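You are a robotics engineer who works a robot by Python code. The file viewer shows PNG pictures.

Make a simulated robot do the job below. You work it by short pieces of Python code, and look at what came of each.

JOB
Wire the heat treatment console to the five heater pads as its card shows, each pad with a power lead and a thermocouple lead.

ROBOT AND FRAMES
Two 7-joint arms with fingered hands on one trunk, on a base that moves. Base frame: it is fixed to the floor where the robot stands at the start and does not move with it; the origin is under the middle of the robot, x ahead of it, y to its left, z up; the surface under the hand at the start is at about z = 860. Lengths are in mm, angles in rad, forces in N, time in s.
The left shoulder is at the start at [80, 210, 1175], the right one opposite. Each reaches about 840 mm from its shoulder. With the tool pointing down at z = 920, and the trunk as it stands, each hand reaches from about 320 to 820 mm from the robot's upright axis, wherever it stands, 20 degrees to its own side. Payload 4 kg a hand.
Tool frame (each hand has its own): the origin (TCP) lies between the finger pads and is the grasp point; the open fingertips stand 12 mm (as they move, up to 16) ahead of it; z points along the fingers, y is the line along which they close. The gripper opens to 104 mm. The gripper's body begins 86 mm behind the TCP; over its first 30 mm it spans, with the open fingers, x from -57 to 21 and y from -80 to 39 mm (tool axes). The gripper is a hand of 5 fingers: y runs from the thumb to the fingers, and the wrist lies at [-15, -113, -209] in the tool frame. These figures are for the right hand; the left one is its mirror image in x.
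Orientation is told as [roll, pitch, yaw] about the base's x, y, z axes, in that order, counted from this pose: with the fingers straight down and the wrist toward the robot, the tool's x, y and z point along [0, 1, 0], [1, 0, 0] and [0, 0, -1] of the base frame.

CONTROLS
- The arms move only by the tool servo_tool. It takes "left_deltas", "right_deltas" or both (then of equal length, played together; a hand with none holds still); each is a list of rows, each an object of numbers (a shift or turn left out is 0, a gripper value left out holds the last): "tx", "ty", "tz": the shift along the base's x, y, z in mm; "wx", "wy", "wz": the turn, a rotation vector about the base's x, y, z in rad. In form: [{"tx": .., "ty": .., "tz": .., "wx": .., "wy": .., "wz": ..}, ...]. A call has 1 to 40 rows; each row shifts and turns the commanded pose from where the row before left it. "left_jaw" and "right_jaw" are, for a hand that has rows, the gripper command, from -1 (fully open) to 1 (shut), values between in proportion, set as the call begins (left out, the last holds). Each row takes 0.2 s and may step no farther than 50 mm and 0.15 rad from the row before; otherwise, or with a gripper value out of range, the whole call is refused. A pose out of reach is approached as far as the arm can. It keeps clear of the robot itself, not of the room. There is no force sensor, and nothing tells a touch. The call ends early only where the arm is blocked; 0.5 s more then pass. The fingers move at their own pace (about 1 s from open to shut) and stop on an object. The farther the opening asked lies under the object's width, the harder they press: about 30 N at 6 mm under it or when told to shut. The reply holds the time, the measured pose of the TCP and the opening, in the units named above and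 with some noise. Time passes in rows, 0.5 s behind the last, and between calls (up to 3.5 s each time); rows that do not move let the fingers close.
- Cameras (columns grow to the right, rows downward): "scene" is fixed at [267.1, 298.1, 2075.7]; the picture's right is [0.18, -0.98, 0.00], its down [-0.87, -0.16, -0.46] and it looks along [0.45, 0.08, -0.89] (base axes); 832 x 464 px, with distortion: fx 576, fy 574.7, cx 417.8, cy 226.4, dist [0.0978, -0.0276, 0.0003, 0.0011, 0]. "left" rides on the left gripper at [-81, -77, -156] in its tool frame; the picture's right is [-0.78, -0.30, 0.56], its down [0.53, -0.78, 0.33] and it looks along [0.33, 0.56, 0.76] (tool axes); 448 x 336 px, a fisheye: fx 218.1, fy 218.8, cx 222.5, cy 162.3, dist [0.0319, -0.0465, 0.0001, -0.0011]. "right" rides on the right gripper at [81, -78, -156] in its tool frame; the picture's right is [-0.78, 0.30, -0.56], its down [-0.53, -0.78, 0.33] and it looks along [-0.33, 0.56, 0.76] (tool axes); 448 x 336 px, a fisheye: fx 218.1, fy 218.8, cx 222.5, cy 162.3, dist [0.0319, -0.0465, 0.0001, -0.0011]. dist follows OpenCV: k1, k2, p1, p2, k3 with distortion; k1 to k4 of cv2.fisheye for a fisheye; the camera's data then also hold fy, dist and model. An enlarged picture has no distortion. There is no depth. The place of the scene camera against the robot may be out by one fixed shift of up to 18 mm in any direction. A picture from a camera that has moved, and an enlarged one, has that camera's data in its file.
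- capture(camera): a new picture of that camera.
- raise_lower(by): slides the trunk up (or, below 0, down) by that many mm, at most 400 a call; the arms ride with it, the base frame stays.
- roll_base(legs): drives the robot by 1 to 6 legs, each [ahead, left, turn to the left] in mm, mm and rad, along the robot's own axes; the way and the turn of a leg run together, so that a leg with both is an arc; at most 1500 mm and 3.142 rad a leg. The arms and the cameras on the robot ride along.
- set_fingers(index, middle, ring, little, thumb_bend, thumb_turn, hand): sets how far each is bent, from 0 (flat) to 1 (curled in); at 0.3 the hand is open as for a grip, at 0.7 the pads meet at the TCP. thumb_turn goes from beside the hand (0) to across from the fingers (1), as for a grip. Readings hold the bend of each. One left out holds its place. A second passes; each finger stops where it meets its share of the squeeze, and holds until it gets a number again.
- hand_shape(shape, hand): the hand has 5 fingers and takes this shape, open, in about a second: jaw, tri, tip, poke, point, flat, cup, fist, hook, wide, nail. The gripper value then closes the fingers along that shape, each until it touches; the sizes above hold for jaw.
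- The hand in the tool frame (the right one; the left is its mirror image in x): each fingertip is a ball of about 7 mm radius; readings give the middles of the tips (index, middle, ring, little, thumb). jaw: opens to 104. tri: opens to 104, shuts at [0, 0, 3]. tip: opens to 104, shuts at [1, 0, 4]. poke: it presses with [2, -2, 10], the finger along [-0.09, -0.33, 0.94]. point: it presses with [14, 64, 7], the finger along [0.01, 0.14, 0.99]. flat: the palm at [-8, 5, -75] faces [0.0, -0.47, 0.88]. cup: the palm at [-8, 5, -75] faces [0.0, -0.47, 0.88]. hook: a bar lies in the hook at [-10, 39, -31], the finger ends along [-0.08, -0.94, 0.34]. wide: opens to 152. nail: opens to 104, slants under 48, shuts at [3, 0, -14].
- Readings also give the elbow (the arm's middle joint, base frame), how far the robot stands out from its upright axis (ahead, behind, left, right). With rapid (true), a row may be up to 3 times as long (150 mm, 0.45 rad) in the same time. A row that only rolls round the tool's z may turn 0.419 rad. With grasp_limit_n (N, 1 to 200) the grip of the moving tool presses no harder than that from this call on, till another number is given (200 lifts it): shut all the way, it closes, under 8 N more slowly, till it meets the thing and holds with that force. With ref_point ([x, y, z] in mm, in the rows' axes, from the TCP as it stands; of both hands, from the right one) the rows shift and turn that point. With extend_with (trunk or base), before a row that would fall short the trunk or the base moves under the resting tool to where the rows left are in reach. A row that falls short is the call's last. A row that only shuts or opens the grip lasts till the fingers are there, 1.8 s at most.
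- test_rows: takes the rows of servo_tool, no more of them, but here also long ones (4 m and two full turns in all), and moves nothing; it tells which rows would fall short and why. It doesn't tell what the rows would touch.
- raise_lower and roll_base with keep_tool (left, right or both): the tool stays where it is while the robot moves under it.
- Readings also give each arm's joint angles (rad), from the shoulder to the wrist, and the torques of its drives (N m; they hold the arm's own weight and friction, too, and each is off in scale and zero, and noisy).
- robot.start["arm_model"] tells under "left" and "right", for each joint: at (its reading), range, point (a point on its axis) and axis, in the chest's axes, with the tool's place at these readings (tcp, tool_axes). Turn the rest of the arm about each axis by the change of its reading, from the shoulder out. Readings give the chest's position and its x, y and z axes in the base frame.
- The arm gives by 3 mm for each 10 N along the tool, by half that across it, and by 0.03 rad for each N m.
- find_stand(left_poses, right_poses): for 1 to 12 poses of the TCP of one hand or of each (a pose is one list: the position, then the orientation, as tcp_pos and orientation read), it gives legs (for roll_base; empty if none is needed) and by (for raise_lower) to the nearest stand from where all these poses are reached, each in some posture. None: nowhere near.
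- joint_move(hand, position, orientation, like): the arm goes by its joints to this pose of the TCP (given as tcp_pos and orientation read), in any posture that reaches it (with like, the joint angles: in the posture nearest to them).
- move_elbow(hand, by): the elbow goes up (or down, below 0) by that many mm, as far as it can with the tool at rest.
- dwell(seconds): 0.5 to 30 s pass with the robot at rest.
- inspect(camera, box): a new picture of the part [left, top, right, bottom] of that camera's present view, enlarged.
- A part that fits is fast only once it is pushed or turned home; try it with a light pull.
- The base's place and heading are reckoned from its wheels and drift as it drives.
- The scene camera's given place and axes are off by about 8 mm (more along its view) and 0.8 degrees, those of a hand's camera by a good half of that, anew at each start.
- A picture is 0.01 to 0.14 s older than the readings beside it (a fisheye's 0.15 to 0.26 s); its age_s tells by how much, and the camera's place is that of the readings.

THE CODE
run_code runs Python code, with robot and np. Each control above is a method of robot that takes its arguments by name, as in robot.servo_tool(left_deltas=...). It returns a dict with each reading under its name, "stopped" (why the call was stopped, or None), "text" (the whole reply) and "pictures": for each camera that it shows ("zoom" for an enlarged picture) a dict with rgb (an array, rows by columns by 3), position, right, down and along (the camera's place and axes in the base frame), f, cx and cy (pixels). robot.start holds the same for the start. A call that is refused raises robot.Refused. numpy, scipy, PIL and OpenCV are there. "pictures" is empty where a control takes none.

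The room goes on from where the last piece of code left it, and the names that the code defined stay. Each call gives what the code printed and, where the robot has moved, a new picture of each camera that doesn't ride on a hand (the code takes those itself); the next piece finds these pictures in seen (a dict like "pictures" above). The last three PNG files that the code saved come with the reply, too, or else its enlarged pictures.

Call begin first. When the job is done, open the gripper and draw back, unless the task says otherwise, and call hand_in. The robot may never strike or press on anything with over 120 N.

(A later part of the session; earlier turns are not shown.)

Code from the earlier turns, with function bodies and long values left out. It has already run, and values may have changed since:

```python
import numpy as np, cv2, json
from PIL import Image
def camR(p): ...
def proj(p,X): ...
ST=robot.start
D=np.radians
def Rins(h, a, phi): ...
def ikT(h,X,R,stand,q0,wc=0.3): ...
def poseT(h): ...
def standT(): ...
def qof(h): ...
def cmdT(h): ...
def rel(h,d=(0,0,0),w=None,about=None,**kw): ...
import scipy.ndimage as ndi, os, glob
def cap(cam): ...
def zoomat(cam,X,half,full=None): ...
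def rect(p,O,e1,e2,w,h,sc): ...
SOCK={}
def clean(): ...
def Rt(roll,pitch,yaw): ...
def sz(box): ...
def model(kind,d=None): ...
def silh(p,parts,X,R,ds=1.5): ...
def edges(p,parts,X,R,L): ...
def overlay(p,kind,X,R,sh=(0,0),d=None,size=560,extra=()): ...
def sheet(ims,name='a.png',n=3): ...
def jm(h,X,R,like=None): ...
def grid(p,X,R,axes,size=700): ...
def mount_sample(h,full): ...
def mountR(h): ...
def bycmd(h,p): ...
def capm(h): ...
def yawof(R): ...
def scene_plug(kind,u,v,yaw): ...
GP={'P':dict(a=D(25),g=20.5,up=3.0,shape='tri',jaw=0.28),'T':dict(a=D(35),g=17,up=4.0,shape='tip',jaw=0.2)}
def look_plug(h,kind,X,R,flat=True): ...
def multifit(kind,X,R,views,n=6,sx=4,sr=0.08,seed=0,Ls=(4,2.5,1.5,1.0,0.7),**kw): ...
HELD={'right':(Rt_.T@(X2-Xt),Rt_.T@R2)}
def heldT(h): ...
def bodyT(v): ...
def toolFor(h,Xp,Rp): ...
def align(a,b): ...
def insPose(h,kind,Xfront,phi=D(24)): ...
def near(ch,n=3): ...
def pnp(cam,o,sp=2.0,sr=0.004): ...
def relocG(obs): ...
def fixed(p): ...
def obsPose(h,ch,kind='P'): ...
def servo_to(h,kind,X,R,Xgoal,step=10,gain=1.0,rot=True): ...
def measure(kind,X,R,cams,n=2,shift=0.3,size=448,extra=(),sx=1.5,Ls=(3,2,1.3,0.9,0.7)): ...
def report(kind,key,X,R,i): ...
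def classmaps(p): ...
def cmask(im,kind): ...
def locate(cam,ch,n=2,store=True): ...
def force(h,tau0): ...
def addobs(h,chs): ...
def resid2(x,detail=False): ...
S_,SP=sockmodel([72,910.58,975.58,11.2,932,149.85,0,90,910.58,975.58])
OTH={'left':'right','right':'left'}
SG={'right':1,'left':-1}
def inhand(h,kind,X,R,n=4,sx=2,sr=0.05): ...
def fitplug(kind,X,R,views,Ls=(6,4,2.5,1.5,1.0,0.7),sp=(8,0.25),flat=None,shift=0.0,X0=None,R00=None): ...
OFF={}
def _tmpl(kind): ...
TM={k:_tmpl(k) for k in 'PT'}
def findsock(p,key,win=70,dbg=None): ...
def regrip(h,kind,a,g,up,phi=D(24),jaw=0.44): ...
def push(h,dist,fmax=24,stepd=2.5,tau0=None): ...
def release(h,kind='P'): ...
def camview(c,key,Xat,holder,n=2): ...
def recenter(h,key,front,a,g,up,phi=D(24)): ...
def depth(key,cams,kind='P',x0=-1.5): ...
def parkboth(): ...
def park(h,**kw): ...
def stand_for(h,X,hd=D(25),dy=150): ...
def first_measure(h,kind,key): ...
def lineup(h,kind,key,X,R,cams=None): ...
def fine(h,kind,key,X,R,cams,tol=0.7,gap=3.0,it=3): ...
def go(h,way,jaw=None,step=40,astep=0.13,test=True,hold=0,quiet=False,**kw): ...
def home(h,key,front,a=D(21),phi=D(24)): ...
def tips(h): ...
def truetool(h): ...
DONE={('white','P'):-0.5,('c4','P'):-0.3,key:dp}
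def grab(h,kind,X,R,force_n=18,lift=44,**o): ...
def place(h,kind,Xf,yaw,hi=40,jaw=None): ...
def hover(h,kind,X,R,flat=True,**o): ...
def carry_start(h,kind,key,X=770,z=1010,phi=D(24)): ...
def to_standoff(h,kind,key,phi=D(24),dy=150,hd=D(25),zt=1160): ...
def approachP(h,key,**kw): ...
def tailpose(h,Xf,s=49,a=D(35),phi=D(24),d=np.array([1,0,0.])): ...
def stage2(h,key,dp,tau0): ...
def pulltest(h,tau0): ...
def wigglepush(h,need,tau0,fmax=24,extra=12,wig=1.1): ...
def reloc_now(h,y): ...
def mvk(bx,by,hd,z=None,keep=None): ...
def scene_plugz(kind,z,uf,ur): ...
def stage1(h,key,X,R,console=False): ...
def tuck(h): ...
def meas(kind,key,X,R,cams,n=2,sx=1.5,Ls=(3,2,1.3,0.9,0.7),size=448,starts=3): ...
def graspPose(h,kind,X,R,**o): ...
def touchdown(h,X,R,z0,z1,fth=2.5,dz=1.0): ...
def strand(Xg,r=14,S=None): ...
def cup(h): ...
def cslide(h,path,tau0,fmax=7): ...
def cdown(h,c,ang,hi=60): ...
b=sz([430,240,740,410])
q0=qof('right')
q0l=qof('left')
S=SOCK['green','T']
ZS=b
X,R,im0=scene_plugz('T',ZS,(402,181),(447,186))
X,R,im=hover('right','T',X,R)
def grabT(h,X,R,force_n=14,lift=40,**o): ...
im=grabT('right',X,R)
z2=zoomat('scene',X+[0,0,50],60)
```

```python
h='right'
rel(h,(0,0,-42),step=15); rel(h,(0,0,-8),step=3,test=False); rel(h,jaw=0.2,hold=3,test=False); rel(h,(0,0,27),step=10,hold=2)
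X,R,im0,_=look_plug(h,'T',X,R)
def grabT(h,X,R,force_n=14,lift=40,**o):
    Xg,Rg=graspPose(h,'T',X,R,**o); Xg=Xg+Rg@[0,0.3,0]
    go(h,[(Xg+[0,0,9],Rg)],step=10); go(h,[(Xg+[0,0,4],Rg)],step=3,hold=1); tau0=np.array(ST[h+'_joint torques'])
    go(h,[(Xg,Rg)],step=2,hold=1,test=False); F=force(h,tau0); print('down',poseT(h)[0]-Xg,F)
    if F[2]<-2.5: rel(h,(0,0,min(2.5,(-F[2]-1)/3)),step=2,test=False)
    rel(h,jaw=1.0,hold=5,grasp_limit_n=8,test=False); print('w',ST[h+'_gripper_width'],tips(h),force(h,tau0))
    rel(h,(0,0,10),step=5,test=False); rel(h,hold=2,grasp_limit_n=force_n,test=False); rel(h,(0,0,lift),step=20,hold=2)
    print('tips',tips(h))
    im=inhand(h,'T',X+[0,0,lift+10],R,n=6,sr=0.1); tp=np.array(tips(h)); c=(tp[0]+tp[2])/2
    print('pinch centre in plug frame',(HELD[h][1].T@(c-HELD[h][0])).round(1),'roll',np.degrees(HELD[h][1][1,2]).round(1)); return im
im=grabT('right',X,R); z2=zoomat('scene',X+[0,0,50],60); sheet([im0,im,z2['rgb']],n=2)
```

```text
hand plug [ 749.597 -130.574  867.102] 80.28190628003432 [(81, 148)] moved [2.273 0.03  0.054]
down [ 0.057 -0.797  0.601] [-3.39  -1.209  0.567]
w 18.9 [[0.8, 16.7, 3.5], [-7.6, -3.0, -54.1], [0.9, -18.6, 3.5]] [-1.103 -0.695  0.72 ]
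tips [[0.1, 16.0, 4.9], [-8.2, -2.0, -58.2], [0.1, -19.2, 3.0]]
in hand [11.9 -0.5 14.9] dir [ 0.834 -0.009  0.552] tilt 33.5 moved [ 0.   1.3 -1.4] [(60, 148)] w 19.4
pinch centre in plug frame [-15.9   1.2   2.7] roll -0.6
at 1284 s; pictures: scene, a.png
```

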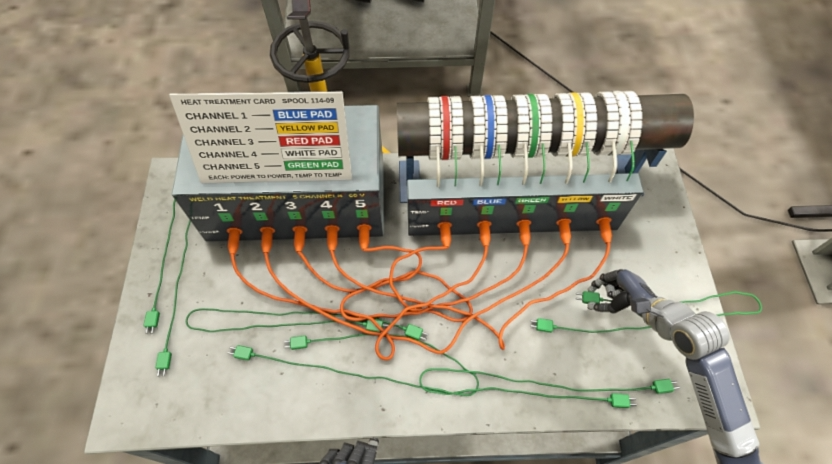

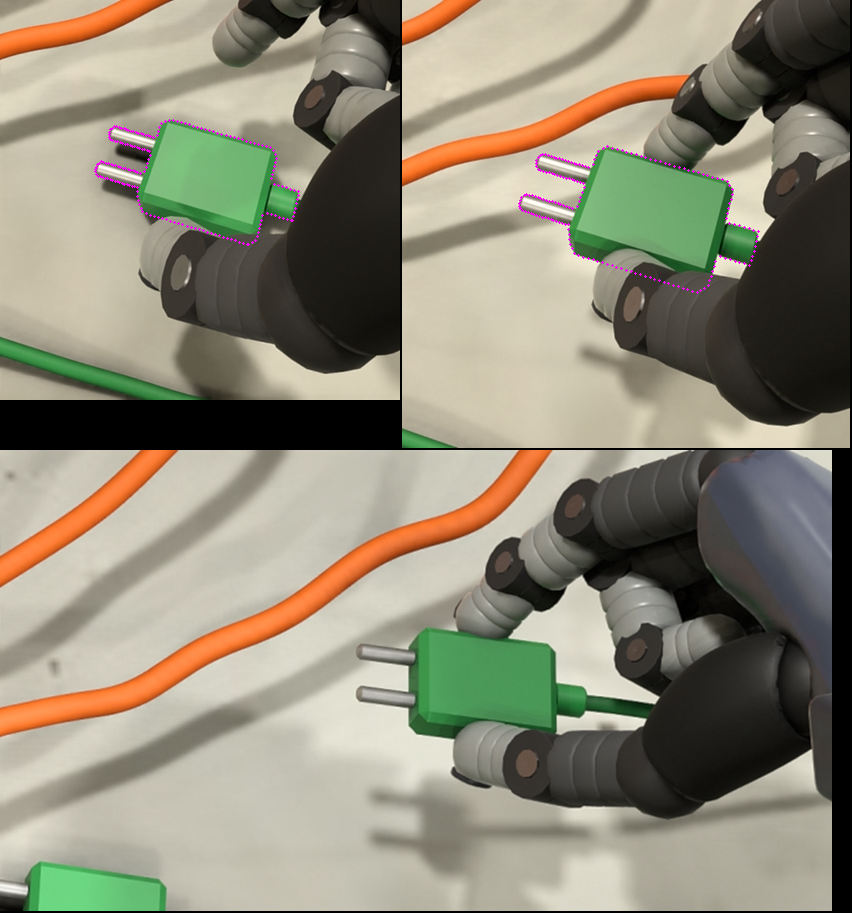

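```python
key=('green','T')
def standoffT(h,key,dy=0,hd=0,back=90):
    Xi,Ri=insPose(h,'T',SOCK[key]+[-back,0,12]); bx,by,h0,_=standT(); tgt=SOCK[key][1]+dy
    if abs(by-tgt)>35 or abs(bx-160)>15 or abs(h0-hd)>0.06: mvk(160,tgt,hd,1160)
    Xi,Ri=insPose(h,'T',SOCK[key]+[-back,0,12])
    go(h,[(Xi,Ri)],step=20,astep=0.1,hold=1); print('q',qof(h))
    go(OTH[h],[obsPose(OTH[h],key[0])],hold=2)
Xc,Rc=cmdT(h); go(h,[([760,Xc[1],1000],None)],step=20)
Xi,Ri=insPose(h,'T',SOCK[key]+[-150,0,30]); go(h,[([765,-110,1005],Ri)],step=20,astep=0.1,hold=1); print(qof(h))
im=inhand(h,'T',*heldT(h),n=2); sheet([im,cv2.resize(cap(h)['rgb'],None,fx=1.5,fy=1.5)])
```

```text
[-0.08   0.752  0.052  1.435  0.681 -1.543  2.414]
in hand [10.9 -0.8 15.4] dir [ 0.819 -0.03   0.572] tilt 34.9 moved [-0.5  0.9  0.3] [(66, 148)] w 20.0
at 1291 s; pictures: scene, a.png
```

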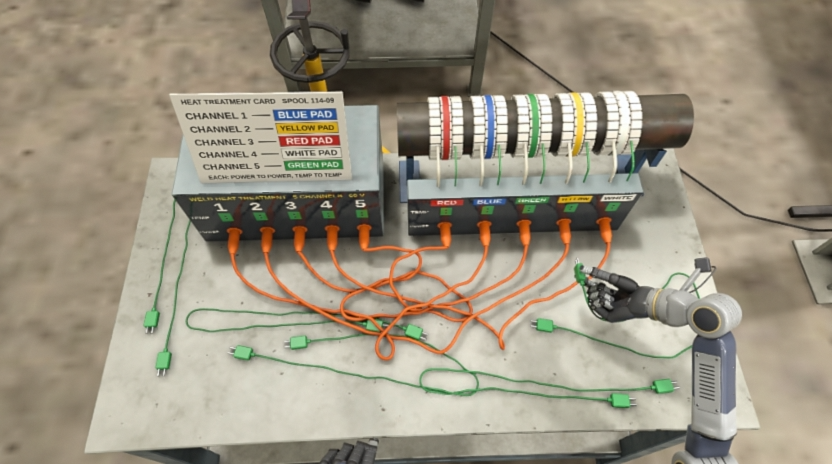

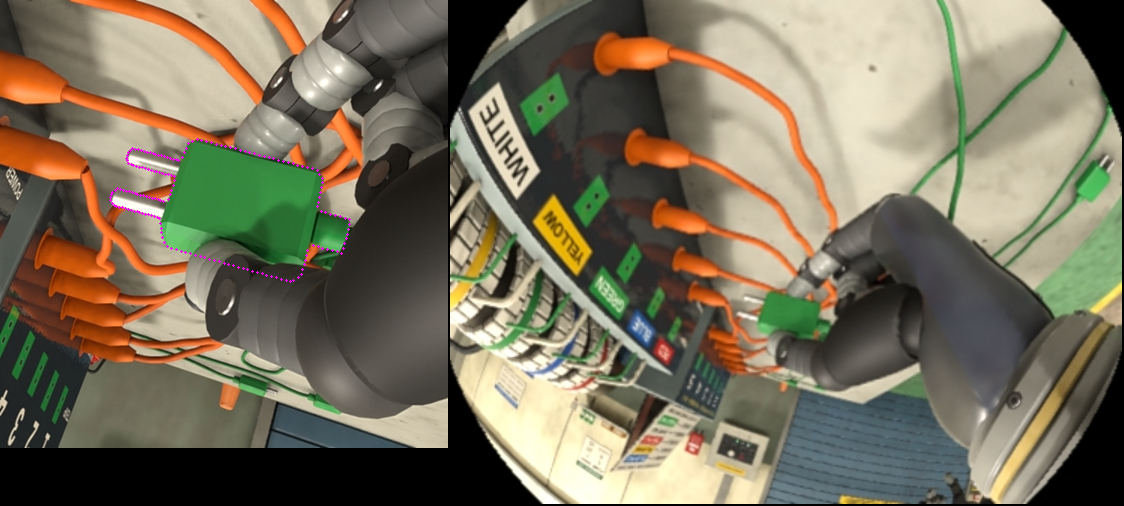

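```python
standoffT(h,key)
X,R,ims=first_measure(h,'T',key); sheet(ims+[cv2.resize(cap('left')['rgb'],None,fx=1.3,fy=1.3)],n=2); print(cap('left')['position'],cap('right')['position'])
```

```text
stand [ 163.043  -29.204    0.013 1162.   ]
q [-0.105  0.791  0.045  1.307  0.648 -1.463  2.41 ]
reloc [-0.012  5.128  6.749] [6] cost 7.6
in hand [10.9 -1.1 15. ] dir [ 0.815 -0.043  0.578] tilt 35.3 moved [-0.3 -0.3  0.4] [(86, 148)] w 20.0
tip-socket [-75.83   0.13  12.85] front [-89.82  -0.33  12.79] yaw/pitch [1.8 0.2] roll 0.2 [(77, 148), (71, 141), (53, 101)] sd [0.17 0.22 0.18] sh 0.78
   sig [('right', 0.25), ('left', 0.25), ('scene', 0.25)]
[ 629.437  269.911 1066.447] [ 805.176 -213.071 1063.471]
at 1305 s; pictures: scene, a.png
```

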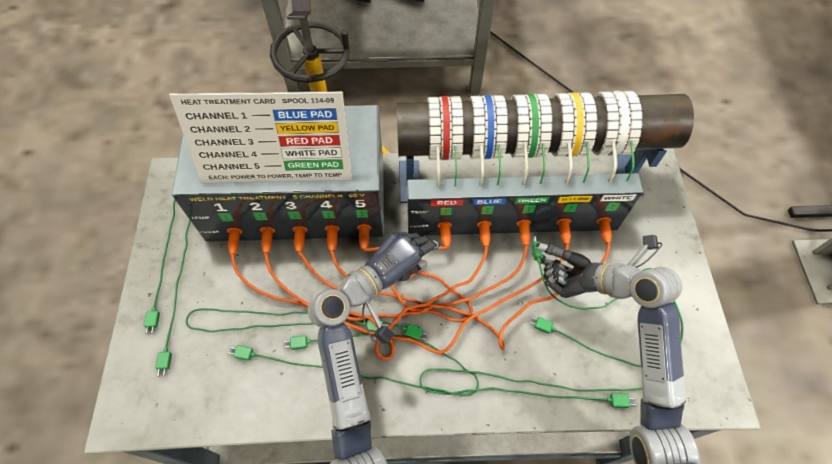

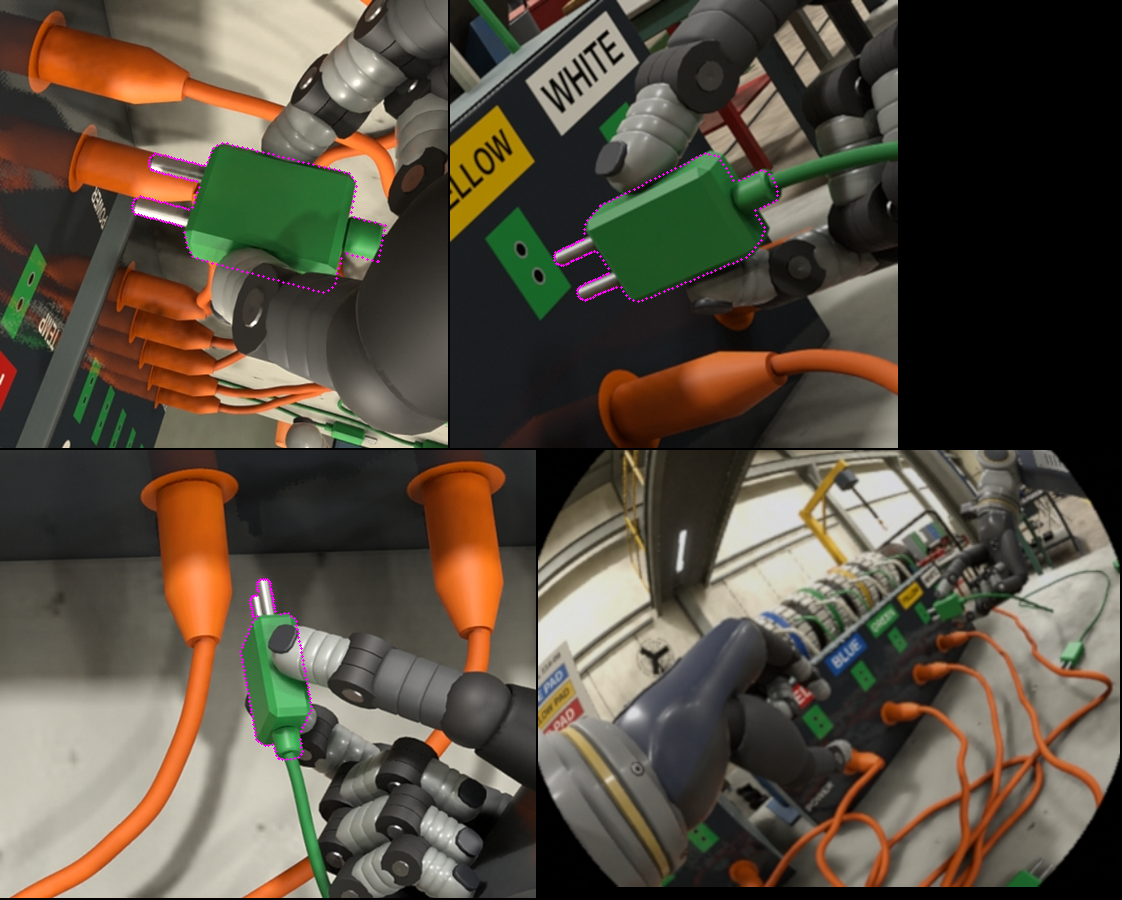

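```python
tau0=np.array(ST[h+'_joint torques'])
X,R,ims=lineup(h,'T',key,X,R); print(force(h,tau0))
X,R,ims2=fine(h,'T',key,X,R,[h,OTH[h],'scene'],tol=0.5,it=3); 
zz=zoomat('left',SOCK[key]+[-45,-25,-20],90); sheet((ims2 or ims)+[zz['rgb']],n=2)
```

```text
tip-socket [-41.9    0.49   1.5 ] front [-55.89   0.2    1.36] yaw/pitch [1.2 0.5] roll 0.3 [(83, 148), (63, 125), (80, 98)] sd [0.23 0.23 0.24] sh 0.72
   sig [('right', 0.5), ('left', 0.25), ('scene', 0.25)]
tip-socket [-4.23  0.43  0.79] front [-18.22   0.31   0.83] yaw/pitch [ 0.5 -0.2] roll -0.5 [(62, 146), (42, 116), (56, 98)] sd [0.24 0.24 0.24] sh 0.74
   sig [('right', 0.5), ('left', 0.25), ('scene', 0.25)]
camera at full depth X 886 z 1051
[-0.854 -0.594  2.404]
tip-socket [-2.3  0.1 -0.6] front [-16.3   -0.08  -0.48] yaw/pitch [ 0.7 -0.5] roll -0.8 [(55, 146), (36, 116), (53, 98)] sd [0.27 0.26 0.33] sh 0.97
   sig [('right', 0.5), ('left', 0.5), ('scene', 0.25)]
tip-socket [-2.44  0.29 -0.43] front [-16.43   0.05  -0.35] yaw/pitch [ 1.  -0.4] roll -0.8 [(55, 146), (39, 117), (53, 98)] sd [0.27 0.26 0.33] sh 0.85
   sig [('right', 0.5), ('left', 0.5), ('scene', 0.25)]
tip-socket [-3.28  0.38  0.96] front [-17.28   0.1    1.  ] yaw/pitch [ 1.2 -0.2] roll -0.6 [(64, 146), (34, 117), (54, 98)] sd [0.27 0.25 0.33] sh 1.09
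   sig [('right', 0.5), ('left', 0.5), ('scene', 0.25)]
at 1326 s; pictures: scene, a.png
```

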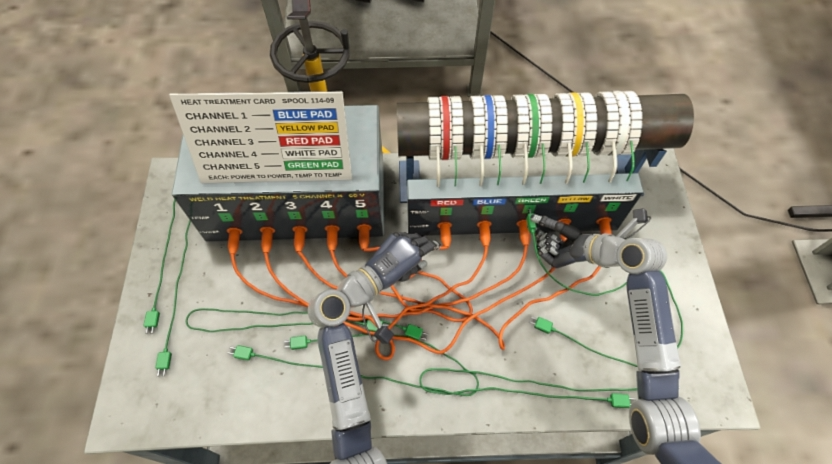

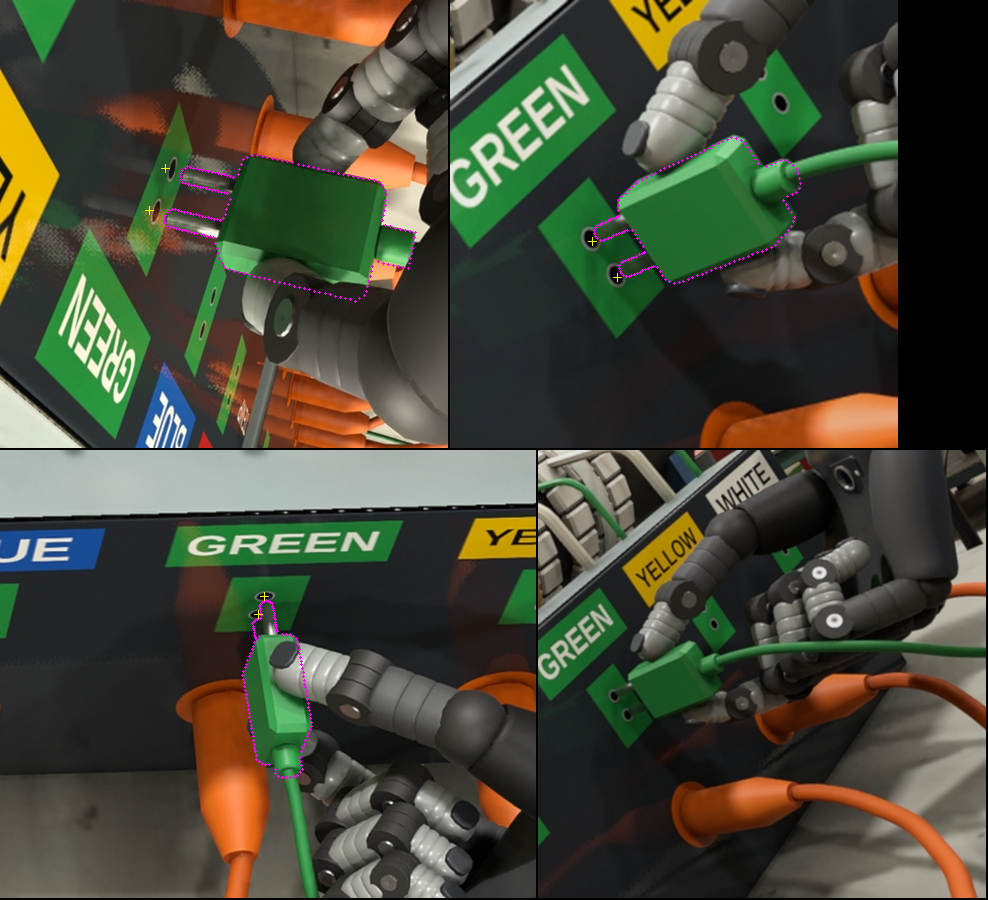

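```python
t=TM['T']; m=t>t.max()*0.5; vv,uu=np.nonzero(m); print(t.shape,(uu.min()-105)/5,(uu.max()-105)/5,(vv.min()-105)/5,(vv.max()-105)/5, SP)
col=m[:,105]; print([ (i-105)/5 for i in range(1,211) if col[i]!=col[i-1]])
zs=[zoomat(c,SOCK['blue','T'],30) for c in ('left','scene')]
ims=[rect(z,SOCK['blue','T'],(0,-1,0),(0,0,-1),25,25,9)[0] for z in zs]; sheet(ims)
```

```text
(211, 211) -12.0 12.0 -17.0 17.0 11.2
[-17.0, -8.4, -2.6, 2.8, 8.6, 17.2]
at 1328 s; pictures: a.png
```

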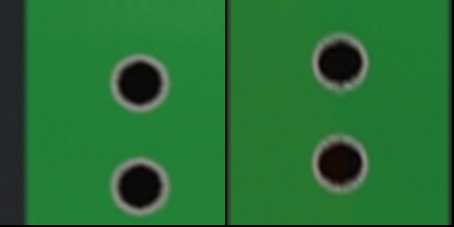

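```python
def platemap(v,key,ss=1):
    Hh,Ww=v['rgb'].shape[:2]; uu,vv=np.meshgrid(np.arange(Ww),np.arange(Hh))
    d=((uu-v['cx'])/v['f'])[...,None]*np.array(v['right'])+((vv-v['cy'])/v.get('fy',v['f']))[...,None]*np.array(v['down'])+np.array(v['along'])
    t=(SOCK[key][0]-v['position'][0])/np.where(np.abs(d[...,0])<1e-6,1e-6,d[...,0]); y=v['position'][1]+t*d[...,1]-SOCK[key][1]; z=v['position'][2]+t*d[...,2]-SOCK[key][2]
    return ((np.abs(y)<12.15)&(np.abs(z)<17.15)&(np.hypot(y,np.abs(z)-SP/2)>3.05)&(t>0)).astype(np.float32)
def lock(v,key,X=None,R=None,rng=4.0):
    """shift the picture's centre so that the socket plate falls where it is seen"""
    ppm=v['f']/((SOCK[key]-v['position'])@v['along']); tm=cv2.GaussianBlur(platemap(v,key),(0,0),0.9)
    im=v['rgb'].astype(np.float32); g=np.clip(im[...,1]-im[...,2],0,None)*(im[...,1]>0.8*im[...,0])
    occ=np.zeros(tm.shape,np.uint8)
    if X is not None:
        for cl,V in model('T'):
            P=X+V@R.T; P[:,0]=np.minimum(P[:,0],SOCK[key][0]); cv2.fillConvexPoly(occ,cv2.convexHull(np.round(proj(v,P)).astype(np.int32)),1)
        occ=cv2.dilate(occ,np.ones((int(1.6*ppm)|1,)*2,np.uint8))
    core=(cv2.erode(tm,np.ones((5,5)))>0.9)&(occ==0)
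    if core.sum()<40: return None
    f=np.clip(g/max(np.percentile(g[core],50)*0.9,12),0,1); k=int(2.2*ppm)|1
    band=(cv2.dilate(tm,np.ones((k,k)))-cv2.erode(tm,np.ones((k,k)))>0.5)&(occ==0); vv,uu=np.nonzero(band); t=tm[vv,uu]
    if len(t)<200: return None
    cost=lambda s,o=1:np.abs(ndi.map_coordinates(f,[vv+s[1],uu+s[0]],order=o,mode='nearest')-t).mean()
    n=int(rng*ppm); st=max(1,int(ppm*0.4)); s=np.array(min(((a,b) for a in range(-n,n+1,st) for b in range(-n,n+1,st)),key=lambda s:cost(s,0)),float)
    for stp in (1,0.5,0.25):
        for it in range(3): s=min((s+[a*stp,b*stp] for a in(-1,0,1) for b in(-1,0,1)),key=cost)
    c=cost(s); v['lock']=(np.round(s/ppm,1).tolist(),round(float(c),2))
    if c>0.22: return None
    v['cx']=v['cx']+s[0]; v['cy']=v['cy']+s[1]; v['sig']=0.15 if c<0.13 else 0.3; return s/ppm
def viewsT(key,X,R,cams):
    vs=[]
    for c in cams:
        z=zoomat(c,X-R[:,0]*8,{'scene':70}.get(c,46))
        if z is None: continue
        if c=='scene': v=z; v['sig']=0.4
        else:
            v=bycmd(c,z); v['sig']=2.0
            if c in OFF:
                Rc=OFF[c][1]@camR(v).T; v.update(position=v['position']+OFF[c][0],right=Rc[:,0],down=Rc[:,1],along=Rc[:,2]); v['sig']=1.2
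        vs.append(v)
    return vs
def measT(key,X,R,cams,starts=2,sx=1.0,size=448,sp=(8,0.25)):
    vs=viewsT(key,X,R,cams)
    for v in vs: v['inpanel']=X[0]+14>931; v['s0']=v['sig']; v['sig']=max(v['sig'],0.8)
    X2,R2,i=multifit('T',X,R,vs,n=starts,sx=sx,sr=0.03,Ls=(3,2,1.3,0.9),sp=sp)
    for v,sh in zip(vs,i['sh']):
        ppm=v['f']/((X2-v['position'])@v['along']); v['cx']+=sh[0]*ppm; v['cy']+=sh[1]*ppm; v['sig']=2.0; lock(v,key,X2,R2)
    X2,R2,i=multifit('T',X2,R2,vs,n=2,sx=0.8,sr=0.015,Ls=(2.5,1.5,1,0.7,0.6),sp=sp)
    report('T',key,X2,R2,i); print('   lock',[(v['cam'],v['sig'],v.get('lock')) for v in vs],'sh',i['sh'].round(1).tolist())
    ims=[overlay(v,'T',X2,R2,sh,size=size,extra=[SOCK[key]+[0,0,SP/2],SOCK[key]-[0,0,SP/2]]) for v,sh in zip(vs,i['sh'])]
    if max(a for a,b in i['inl'])<30 or R2[0,0]<np.cos(D(16)): sheet(ims); raise RuntimeError('poor fit or large skew')
    return X2,R2,ims
cams=[h,OTH[h],'scene']
X,R,ims=measT(key,X,R,cams); X,R,ims=measT(key,X,R,cams); sheet(ims)
```

```text
tip-socket [-3.11  0.16  0.58] front [-17.1   -0.1    0.61] yaw/pitch [ 1.1 -0.1] roll -0.6 [(62, 145), (39, 117), (57, 98)] sd [0.12 0.14 0.12] sh 0.16
   lock [('right', 0.15, ([1.2, 1.1], 0.12)), ('left', 0.15, ([-0.1, 0.5], 0.08)), ('scene', 0.15, ([-0.9, 1.1], 0.09))] sh [[-0.0, -0.1], [0.1, -0.2], [-0.1, -0.1]]
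tip-socket [-3.15  0.17  0.49] front [-17.14  -0.11   0.53] yaw/pitch [ 1.1 -0.2] roll -0.6 [(64, 145), (38, 117), (56, 98)] sd [0.12 0.14 0.12] sh 0.12
   lock [('right', 0.15, ([1.1, 1.0], 0.12)), ('left', 0.15, ([-0.3, 0.5], 0.08)), ('scene', 0.15, ([-1.0, 1.1], 0.09))] sh [[-0.0, -0.0], [0.1, -0.1], [-0.1, -0.1]]
at 1328 s; pictures: a.png
```

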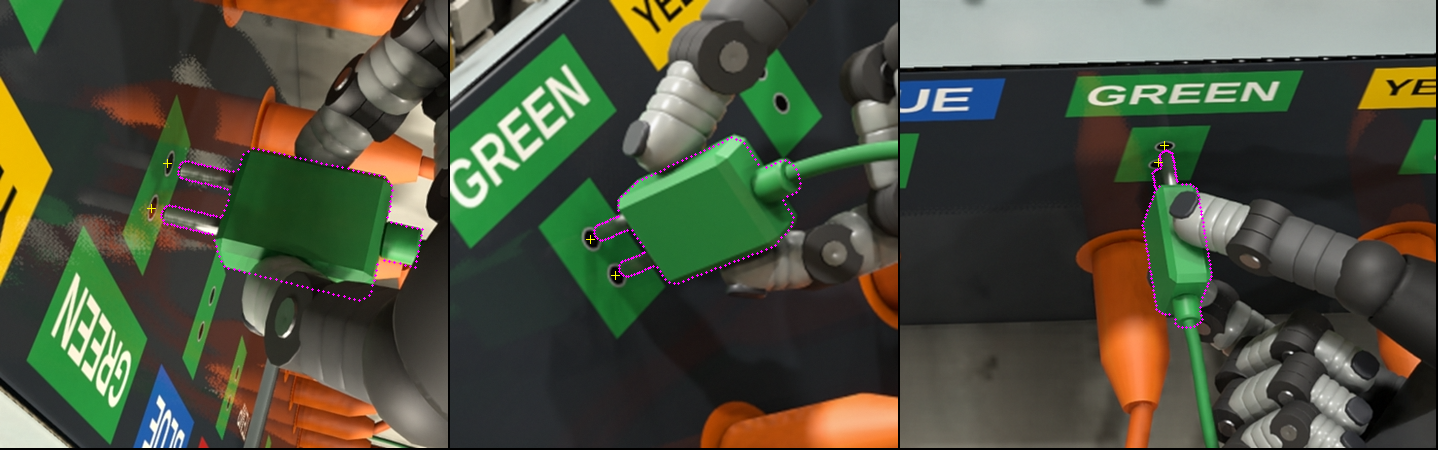

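```python
X,R=servo_to(h,'T',X,R,SOCK[key]+[-16.2,0,0],step=2)
X,R,ims=measT(key,X,R,cams)
e=X+R[:,0]*14-SOCK[key]; rel(h,(0,-e[1]*0.6,-e[2]*0.6),test=False)
tau0,dn,F=push(h,-e[0]+6,fmax=7,stepd=2)
X,R,ims=measT(key,X+[dn-max(F[0],0)/3,0,0],R,cams); sheet(ims)
```

```text
tip-socket [-2.41  0.18 -0.28] front [-16.41   0.2   -0.32] yaw/pitch [-0.1  0.1] roll -0.2 [(63, 146), (25, 117), (56, 98)] sd [0.13 0.15 0.13] sh 0.07
   lock [('right', 0.15, ([0.6, 0.4], 0.11)), ('left', 0.15, ([-1.1, 1.0], 0.07)), ('scene', 0.15, ([-0.8, 0.6], 0.08))] sh [[-0.0, -0.0], [0.0, -0.1], [-0.0, -0.0]]
push 2.0:0.4/2N 4.0:3.7/0N 6.0:4.3/2N 8.0:6.3/3N 8.4:6.4/4N F [4.  0.4 0.9] w 19.6
tip-socket [3.84 0.25 0.43] front [-10.15   0.26  -0.01] yaw/pitch [-0.   1.8] roll 0.2 [(49, 148), (18, 117), (47, 98)] sd [0.18 0.18 0.18] sh 0.14
   lock [('right', 0.3, ([-0.1, -0.2], 0.14)), ('left', 0.15, ([-1.2, 1.1], 0.08)), ('scene', 0.15, ([-0.5, 0.0], 0.08))] sh [[-0.1, 0.0], [0.1, -0.1], [-0.1, -0.1]]
at 1333 s; pictures: scene, a.png
```

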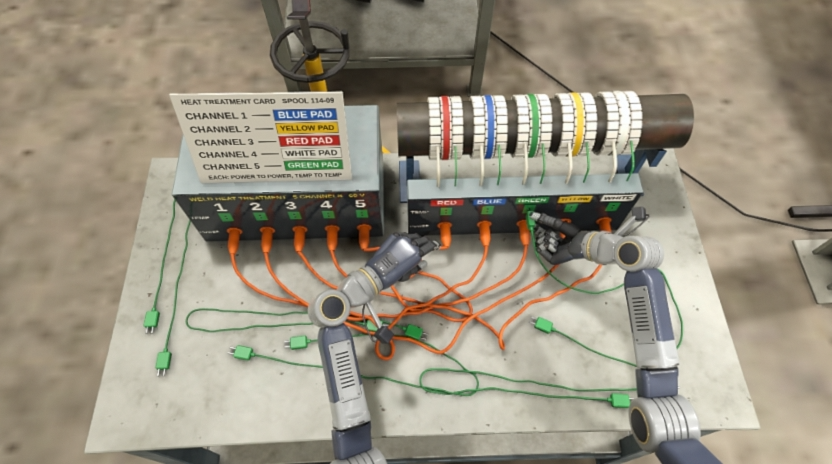

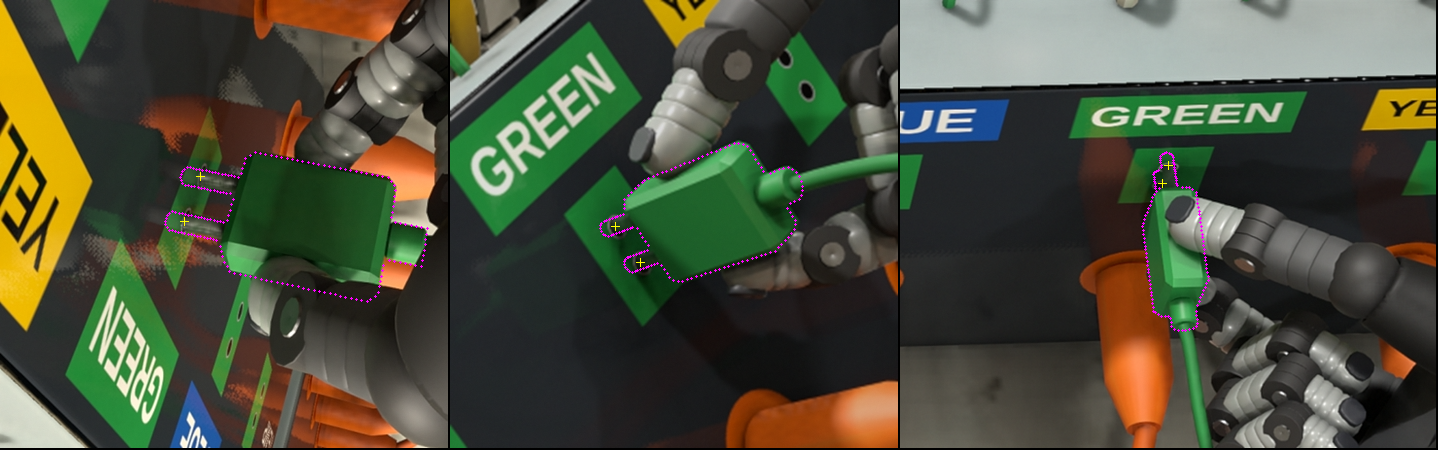

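```python
rel(h,hold=1,grasp_limit_n=22,test=False); print(tips(h),force(h,tau0))
X0m=poseT(h)[0]; _,dn,F=push(h,14,fmax=12,stepd=2,tau0=tau0); print(tips(h))
X,R,ims=measT(key,X+[poseT(h)[0][0]-X0m[0],0,0],R,cams,starts=3); sheet(ims)
```

```text
[[0.5, 16.2, 4.1], [-7.9, -2.3, -58.4], [-0.7, -17.1, 3.0]] [1.227 0.161 1.197]
push 2.0:1.0/2N 4.0:3.3/5N 6.0:4.9/5N 8.0:6.4/9N 10.0:7.7/11N 12.0:8.6/14N F [14.   2.3  0.1] w 17.8
[[0.5, 16.2, 4.1], [-7.9, -2.3, -58.4], [-3.1, -16.6, 1.9]]
tip-socket [ 9.16  0.24 -0.33] front [-4.82  0.19 -1.01] yaw/pitch [0.2 2.8] roll 0.3 [(30, 147), (28, 117), (49, 98)] sd [0.22 0.2  0.23] sh 2.16
   lock [('right', 2.0, ([-2.1, -1.4], 0.25)), ('left', 0.15, ([-2.0, 2.0], 0.08)), ('scene', 0.15, ([-0.5, -1.4], 0.08))] sh [[-2.2, -1.2], [0.1, -0.1], [-0.1, -0.1]]
at 1338 s; pictures: scene, a.png
```

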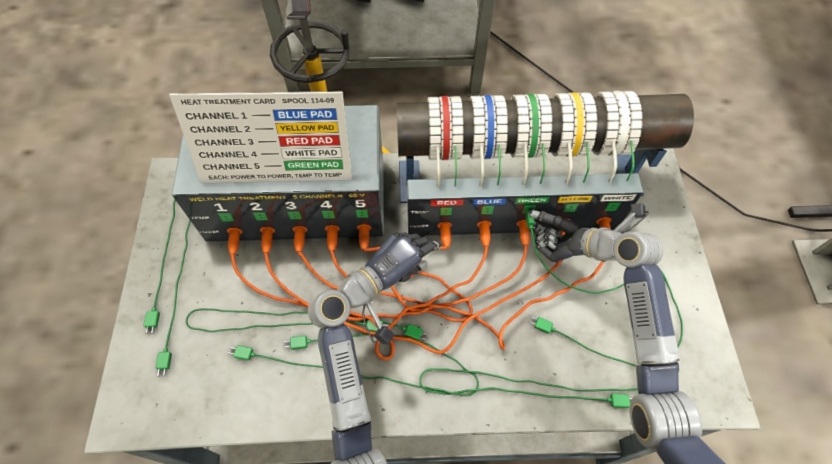

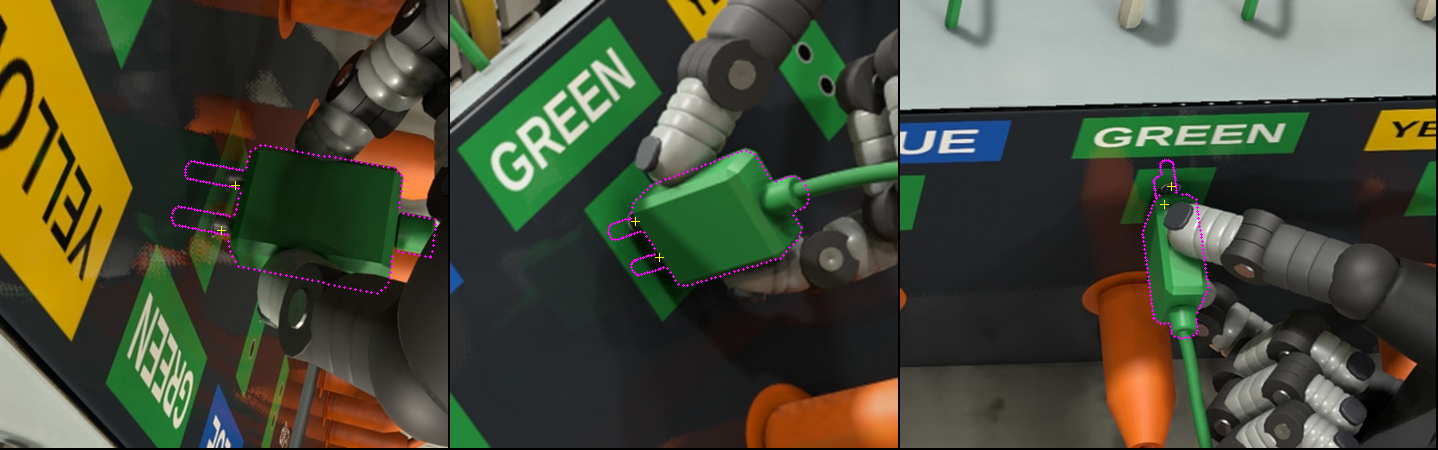

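```python
pc=SOCK[key]+[-5,0,0]
rel(h,(0,0,0.4),w=[0,D(4),0],about=pc,astep=0.03,hold=1,test=False,grasp_limit_n=28); print(tips(h),force(h,tau0))
X0m=poseT(h)[0]; _,dn,F=push(h,6,fmax=18,stepd=1.5,tau0=tau0); print(tips(h))
X,R,ims=measT(key,X+[2,0,0],R,cams,starts=3); sheet(ims)
```

```text
[[1.2, 16.4, 4.5], [-7.9, -2.3, -58.4], [-4.3, -16.3, 1.8]] [14.306  3.06   0.096]
push 1.5:0.6/15N 3.0:3.4/11N 4.5:3.8/16N 6.0:4.3/17N F [17.3  2.8 -0.9] w 16.6
[[1.2, 16.4, 4.5], [-7.9, -2.3, -58.4], [-3.8, -16.5, 2.2]]
tip-socket [13.54  0.55  0.33] front [-0.46  0.34  0.21] yaw/pitch [0.8 0.5] roll -0.0 [(8, 147), (41, 116), (40, 98)] sd [0.31 0.32 0.25] sh 0.74
   lock [('right', 2.0, ([-3.4, -0.8], 0.41)), ('left', 0.15, ([-0.8, -0.1], 0.12)), ('scene', 0.3, ([-0.5, 0.3], 0.14))] sh [[-0.1, 0.7], [0.0, 0.0], [-0.0, -0.3]]
at 1341 s; pictures: scene, a.png
```

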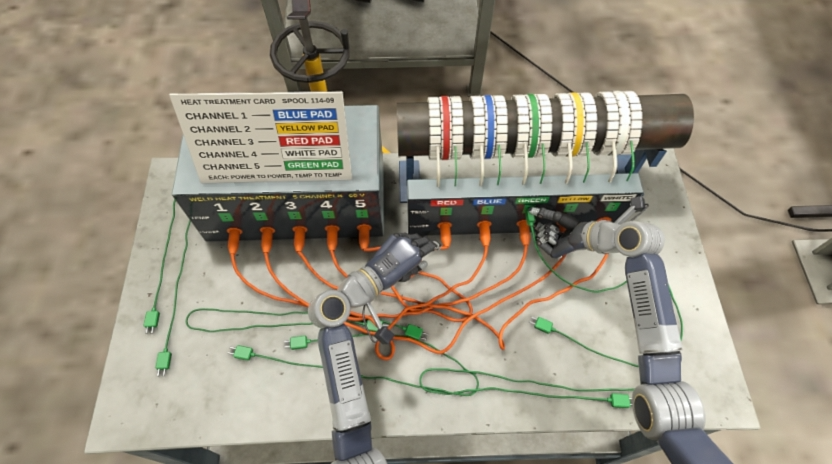

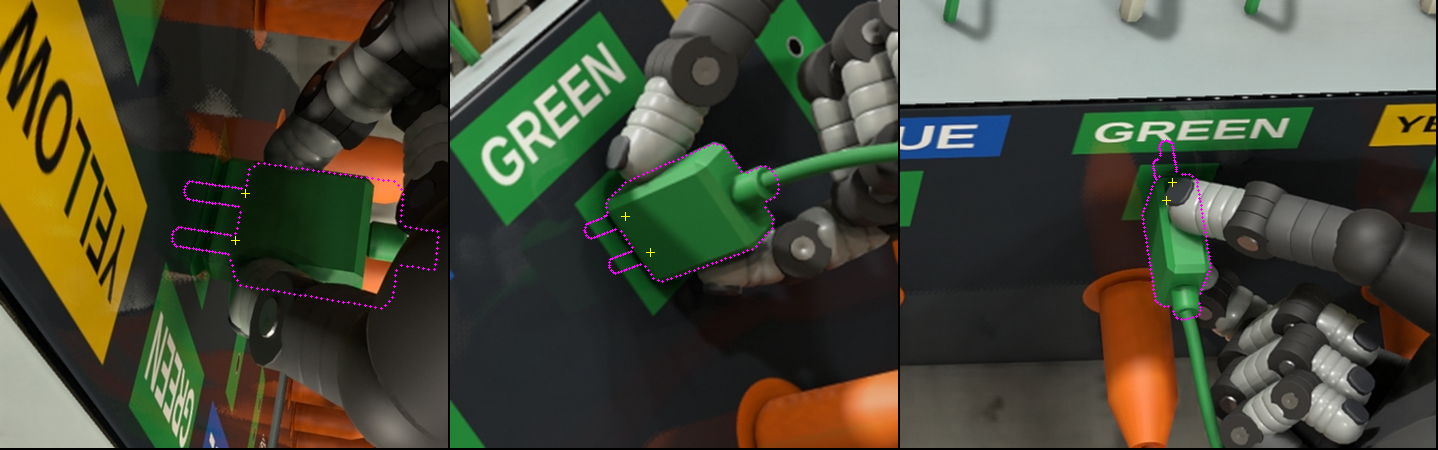

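```python
def releaseT(h):
    rel(h,jaw=0.34,hold=3,test=False); s=SG[h]
    rel(h,(-8,-s*16,0),step=6); rel(h,(-32,-s*30,8),step=15); rel(h,(-30,-s*10,25),step=20,hold=1)
RT=np.array([[1,0,0],[0,0,1],[0,-1,0.]]).T
def depthT(key,cams,x0=-0.5):
    X,R,ims=measT(key,SOCK[key]+[x0,0,0],RT,cams,starts=3,sx=1.5,sp=(np.array([5,0.5,0.5]),0.04)); return X[0]-SOCK[key][0],ims
print(SG)
pulltest(h,tau0); dp,_=depthT(key,[OTH[h],'scene']); releaseT(h); dp,ims=depthT(key,[h,OTH[h],'scene']); DONE[key]=dp; sheet(ims)
```

```text
{'right': 1, 'left': -1}
pull 5.0/9N 10.0/-1N 11.4/-6N
tip-socket [13.57 -0.05 -0.25] front [-0.42  0.08  0.1 ] yaw/pitch [-0.5 -1.4] roll -0.7 [(33, 118), (42, 99)] sd [0.21 0.2  0.23] sh 0.08
   lock [('left', 0.15, ([0.3, -1.1], 0.12)), ('scene', 0.15, ([0.8, 0.4], 0.12))] sh [[0.0, 0.1], [-0.0, -0.0]]
tip-socket [13.28  0.62  0.43] front [-0.72  0.53  0.59] yaw/pitch [ 0.4 -0.6] roll -0.2 [(58, 135), (34, 121), (43, 98)] sd [0.17 0.16 0.17] sh 0.36
   lock [('right', 0.3, ([0.7, 0.4], 0.13)), ('left', 0.15, ([0.8, -0.6], 0.09)), ('scene', 0.15, ([0.4, 1.1], 0.06))] sh [[0.4, -0.1], [-0.0, 0.0], [-0.0, -0.1]]
at 1349 s; pictures: scene, a.png
```

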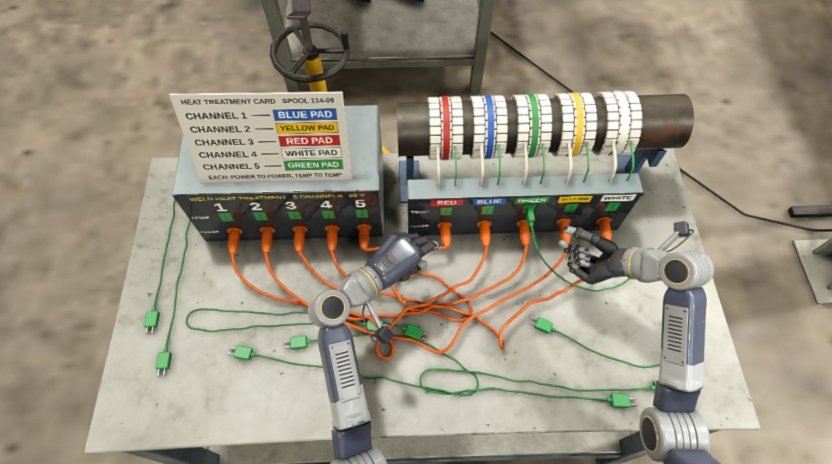

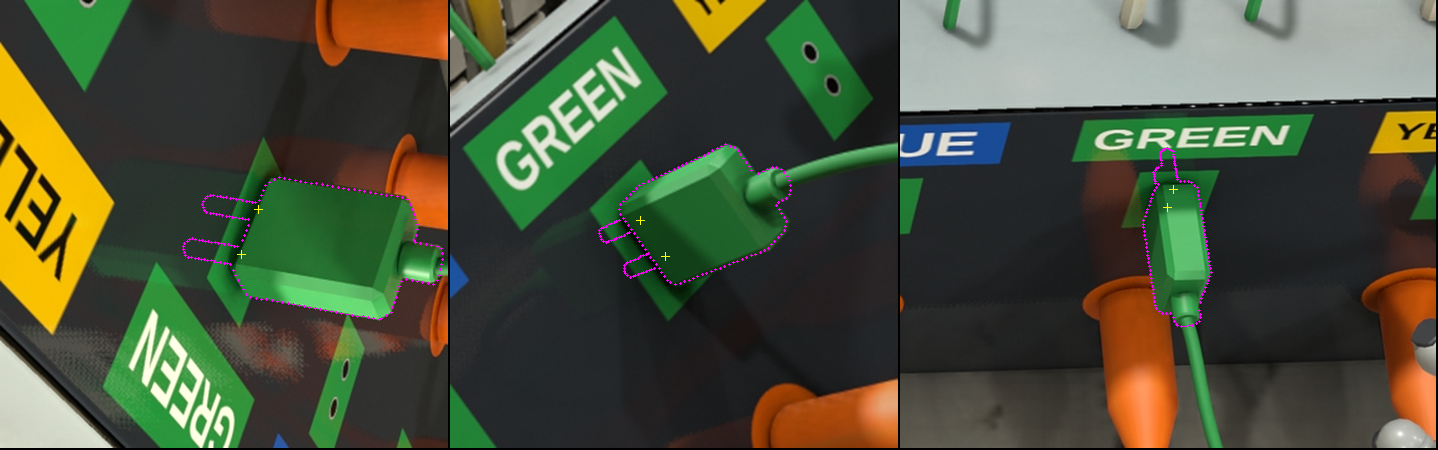

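```python
tuck('left'); tuck('right')
b=sz([430,200,780,430]); Image.fromarray(b['rgb']).save('a.png'); ZS=b
```

```text
at 1359 s; pictures: scene, a.png
```

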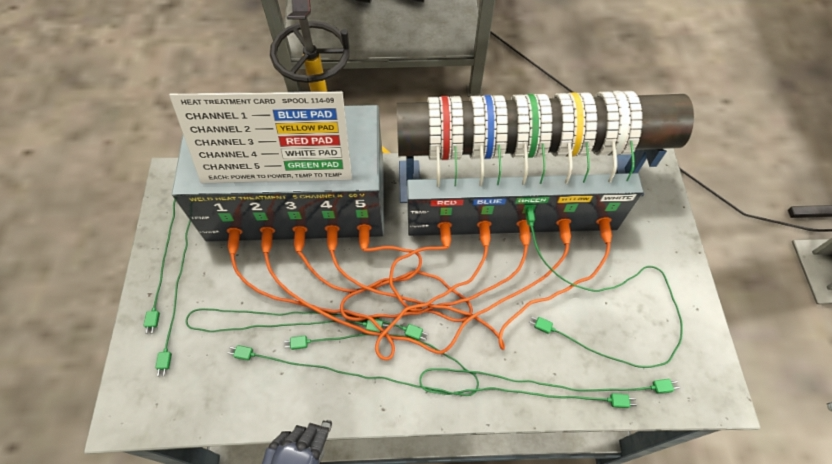

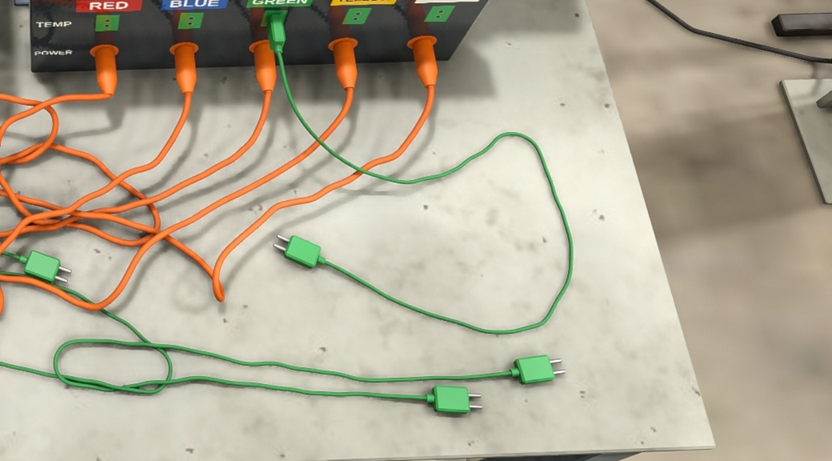

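```python
X,R,im0=scene_plugz('T',ZS,(553,366),(516,372))
Xg,Rg=graspPose('left','T',X,R)
for st in [(40,-330,0,1160),(80,-330,0,1160),(40,-330,D(-15),1160),(40,-280,0,1160)]:
    print(st,[np.round(ikT('left',Xg+[0,0,dz],Rg,st,qof('left'))[2],2) for dz in (0,110)])
mvk(40,-320,0,1160)
h='left'; go(h,[([720,-140,1020],Rt(0,-0.7,-0.2))],hold=2); reloc_now(h,-120)
X,R,im=hover(h,'T',X,R); sheet([im0,im])
```

```text
scene plug [ 575.304 -288.48   867.098] -84.46528418834933 [(71, 141)]
(40, -330, 0, 1160) [np.float64(0.82), np.float64(0.73)]
(80, -330, 0, 1160) [np.float64(0.67), np.float64(0.57)]
(40, -330, np.float64(-0.2617993877991494), 1160) [np.float64(0.63), np.float64(0.52)]
(40, -280, 0, 1160) [np.float64(0.85), np.float64(0.72)]
stand [  37.095 -317.074   -0.001 1163.2  ]
reloc [ 0.009  0.585 -5.031] [4] cost 0.1
hover [-0.502 -1.562 -0.064] 0.5 [(40, 147)]
hover2 [-0.208 -0.245 -0.055] [(47, 148)] at [ 574.594 -290.287  866.979] [ 0.103 -0.995  0.001]
at 1371 s; pictures: scene, a.png
```

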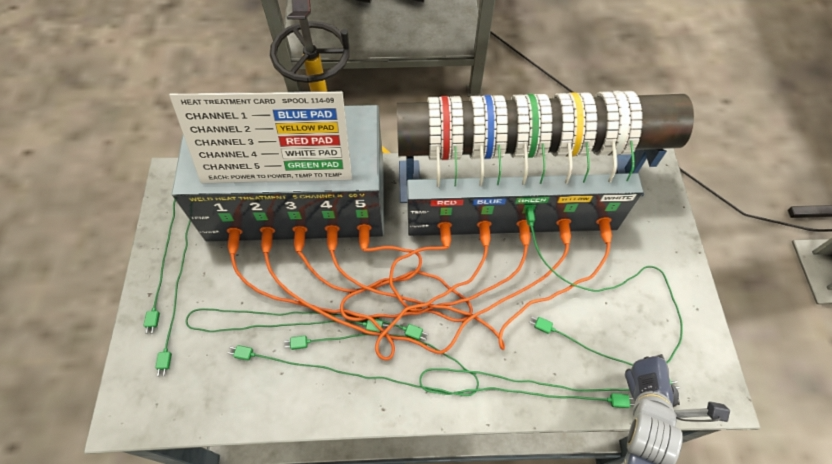

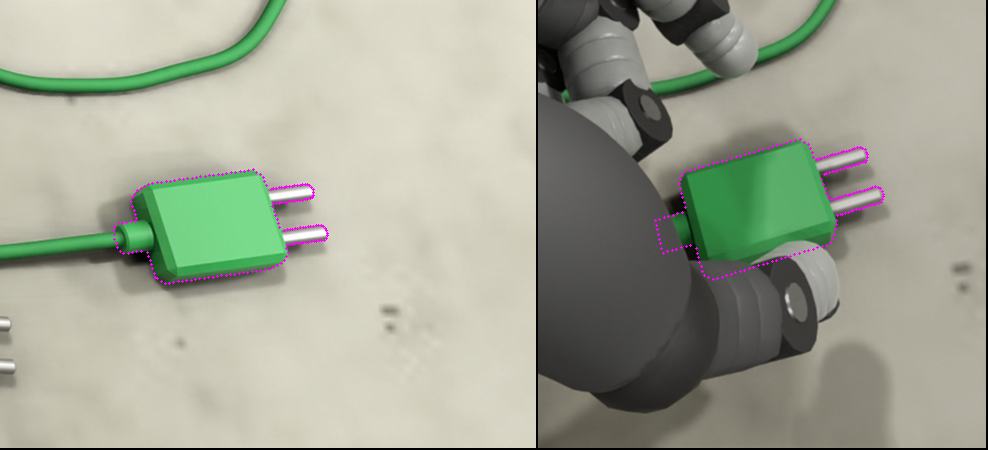

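```python
GP['T']['g']=20; GP['T']['up']=3.6
im=grabT(h,X,R); z2=zoomat('scene',X+[0,0,50],60); sheet([im,z2['rgb']],n=2)
```

```text
down [0.542 1.023 2.434] [-1.596  0.134 -4.28 ]
w 18.5 [[-0.7, 15.8, 3.4], [8.0, -3.4, -51.5], [-1.3, -18.1, 3.2]] [ 0.711 -0.639 -3.054]
tips [[0.4, 15.8, 4.1], [8.0, -3.2, -57.7], [-1.3, -18.1, 3.2]]
in hand [-12.7   0.2  17.6] dir [-0.825 -0.01   0.565] tilt 34.4 moved [ 0.5 -0.5 -2.4] [(50, 145)] w 19.6
pinch centre in plug frame [-18.   -1.6   4.6] roll 1.0
at 1378 s; pictures: scene, a.png
```

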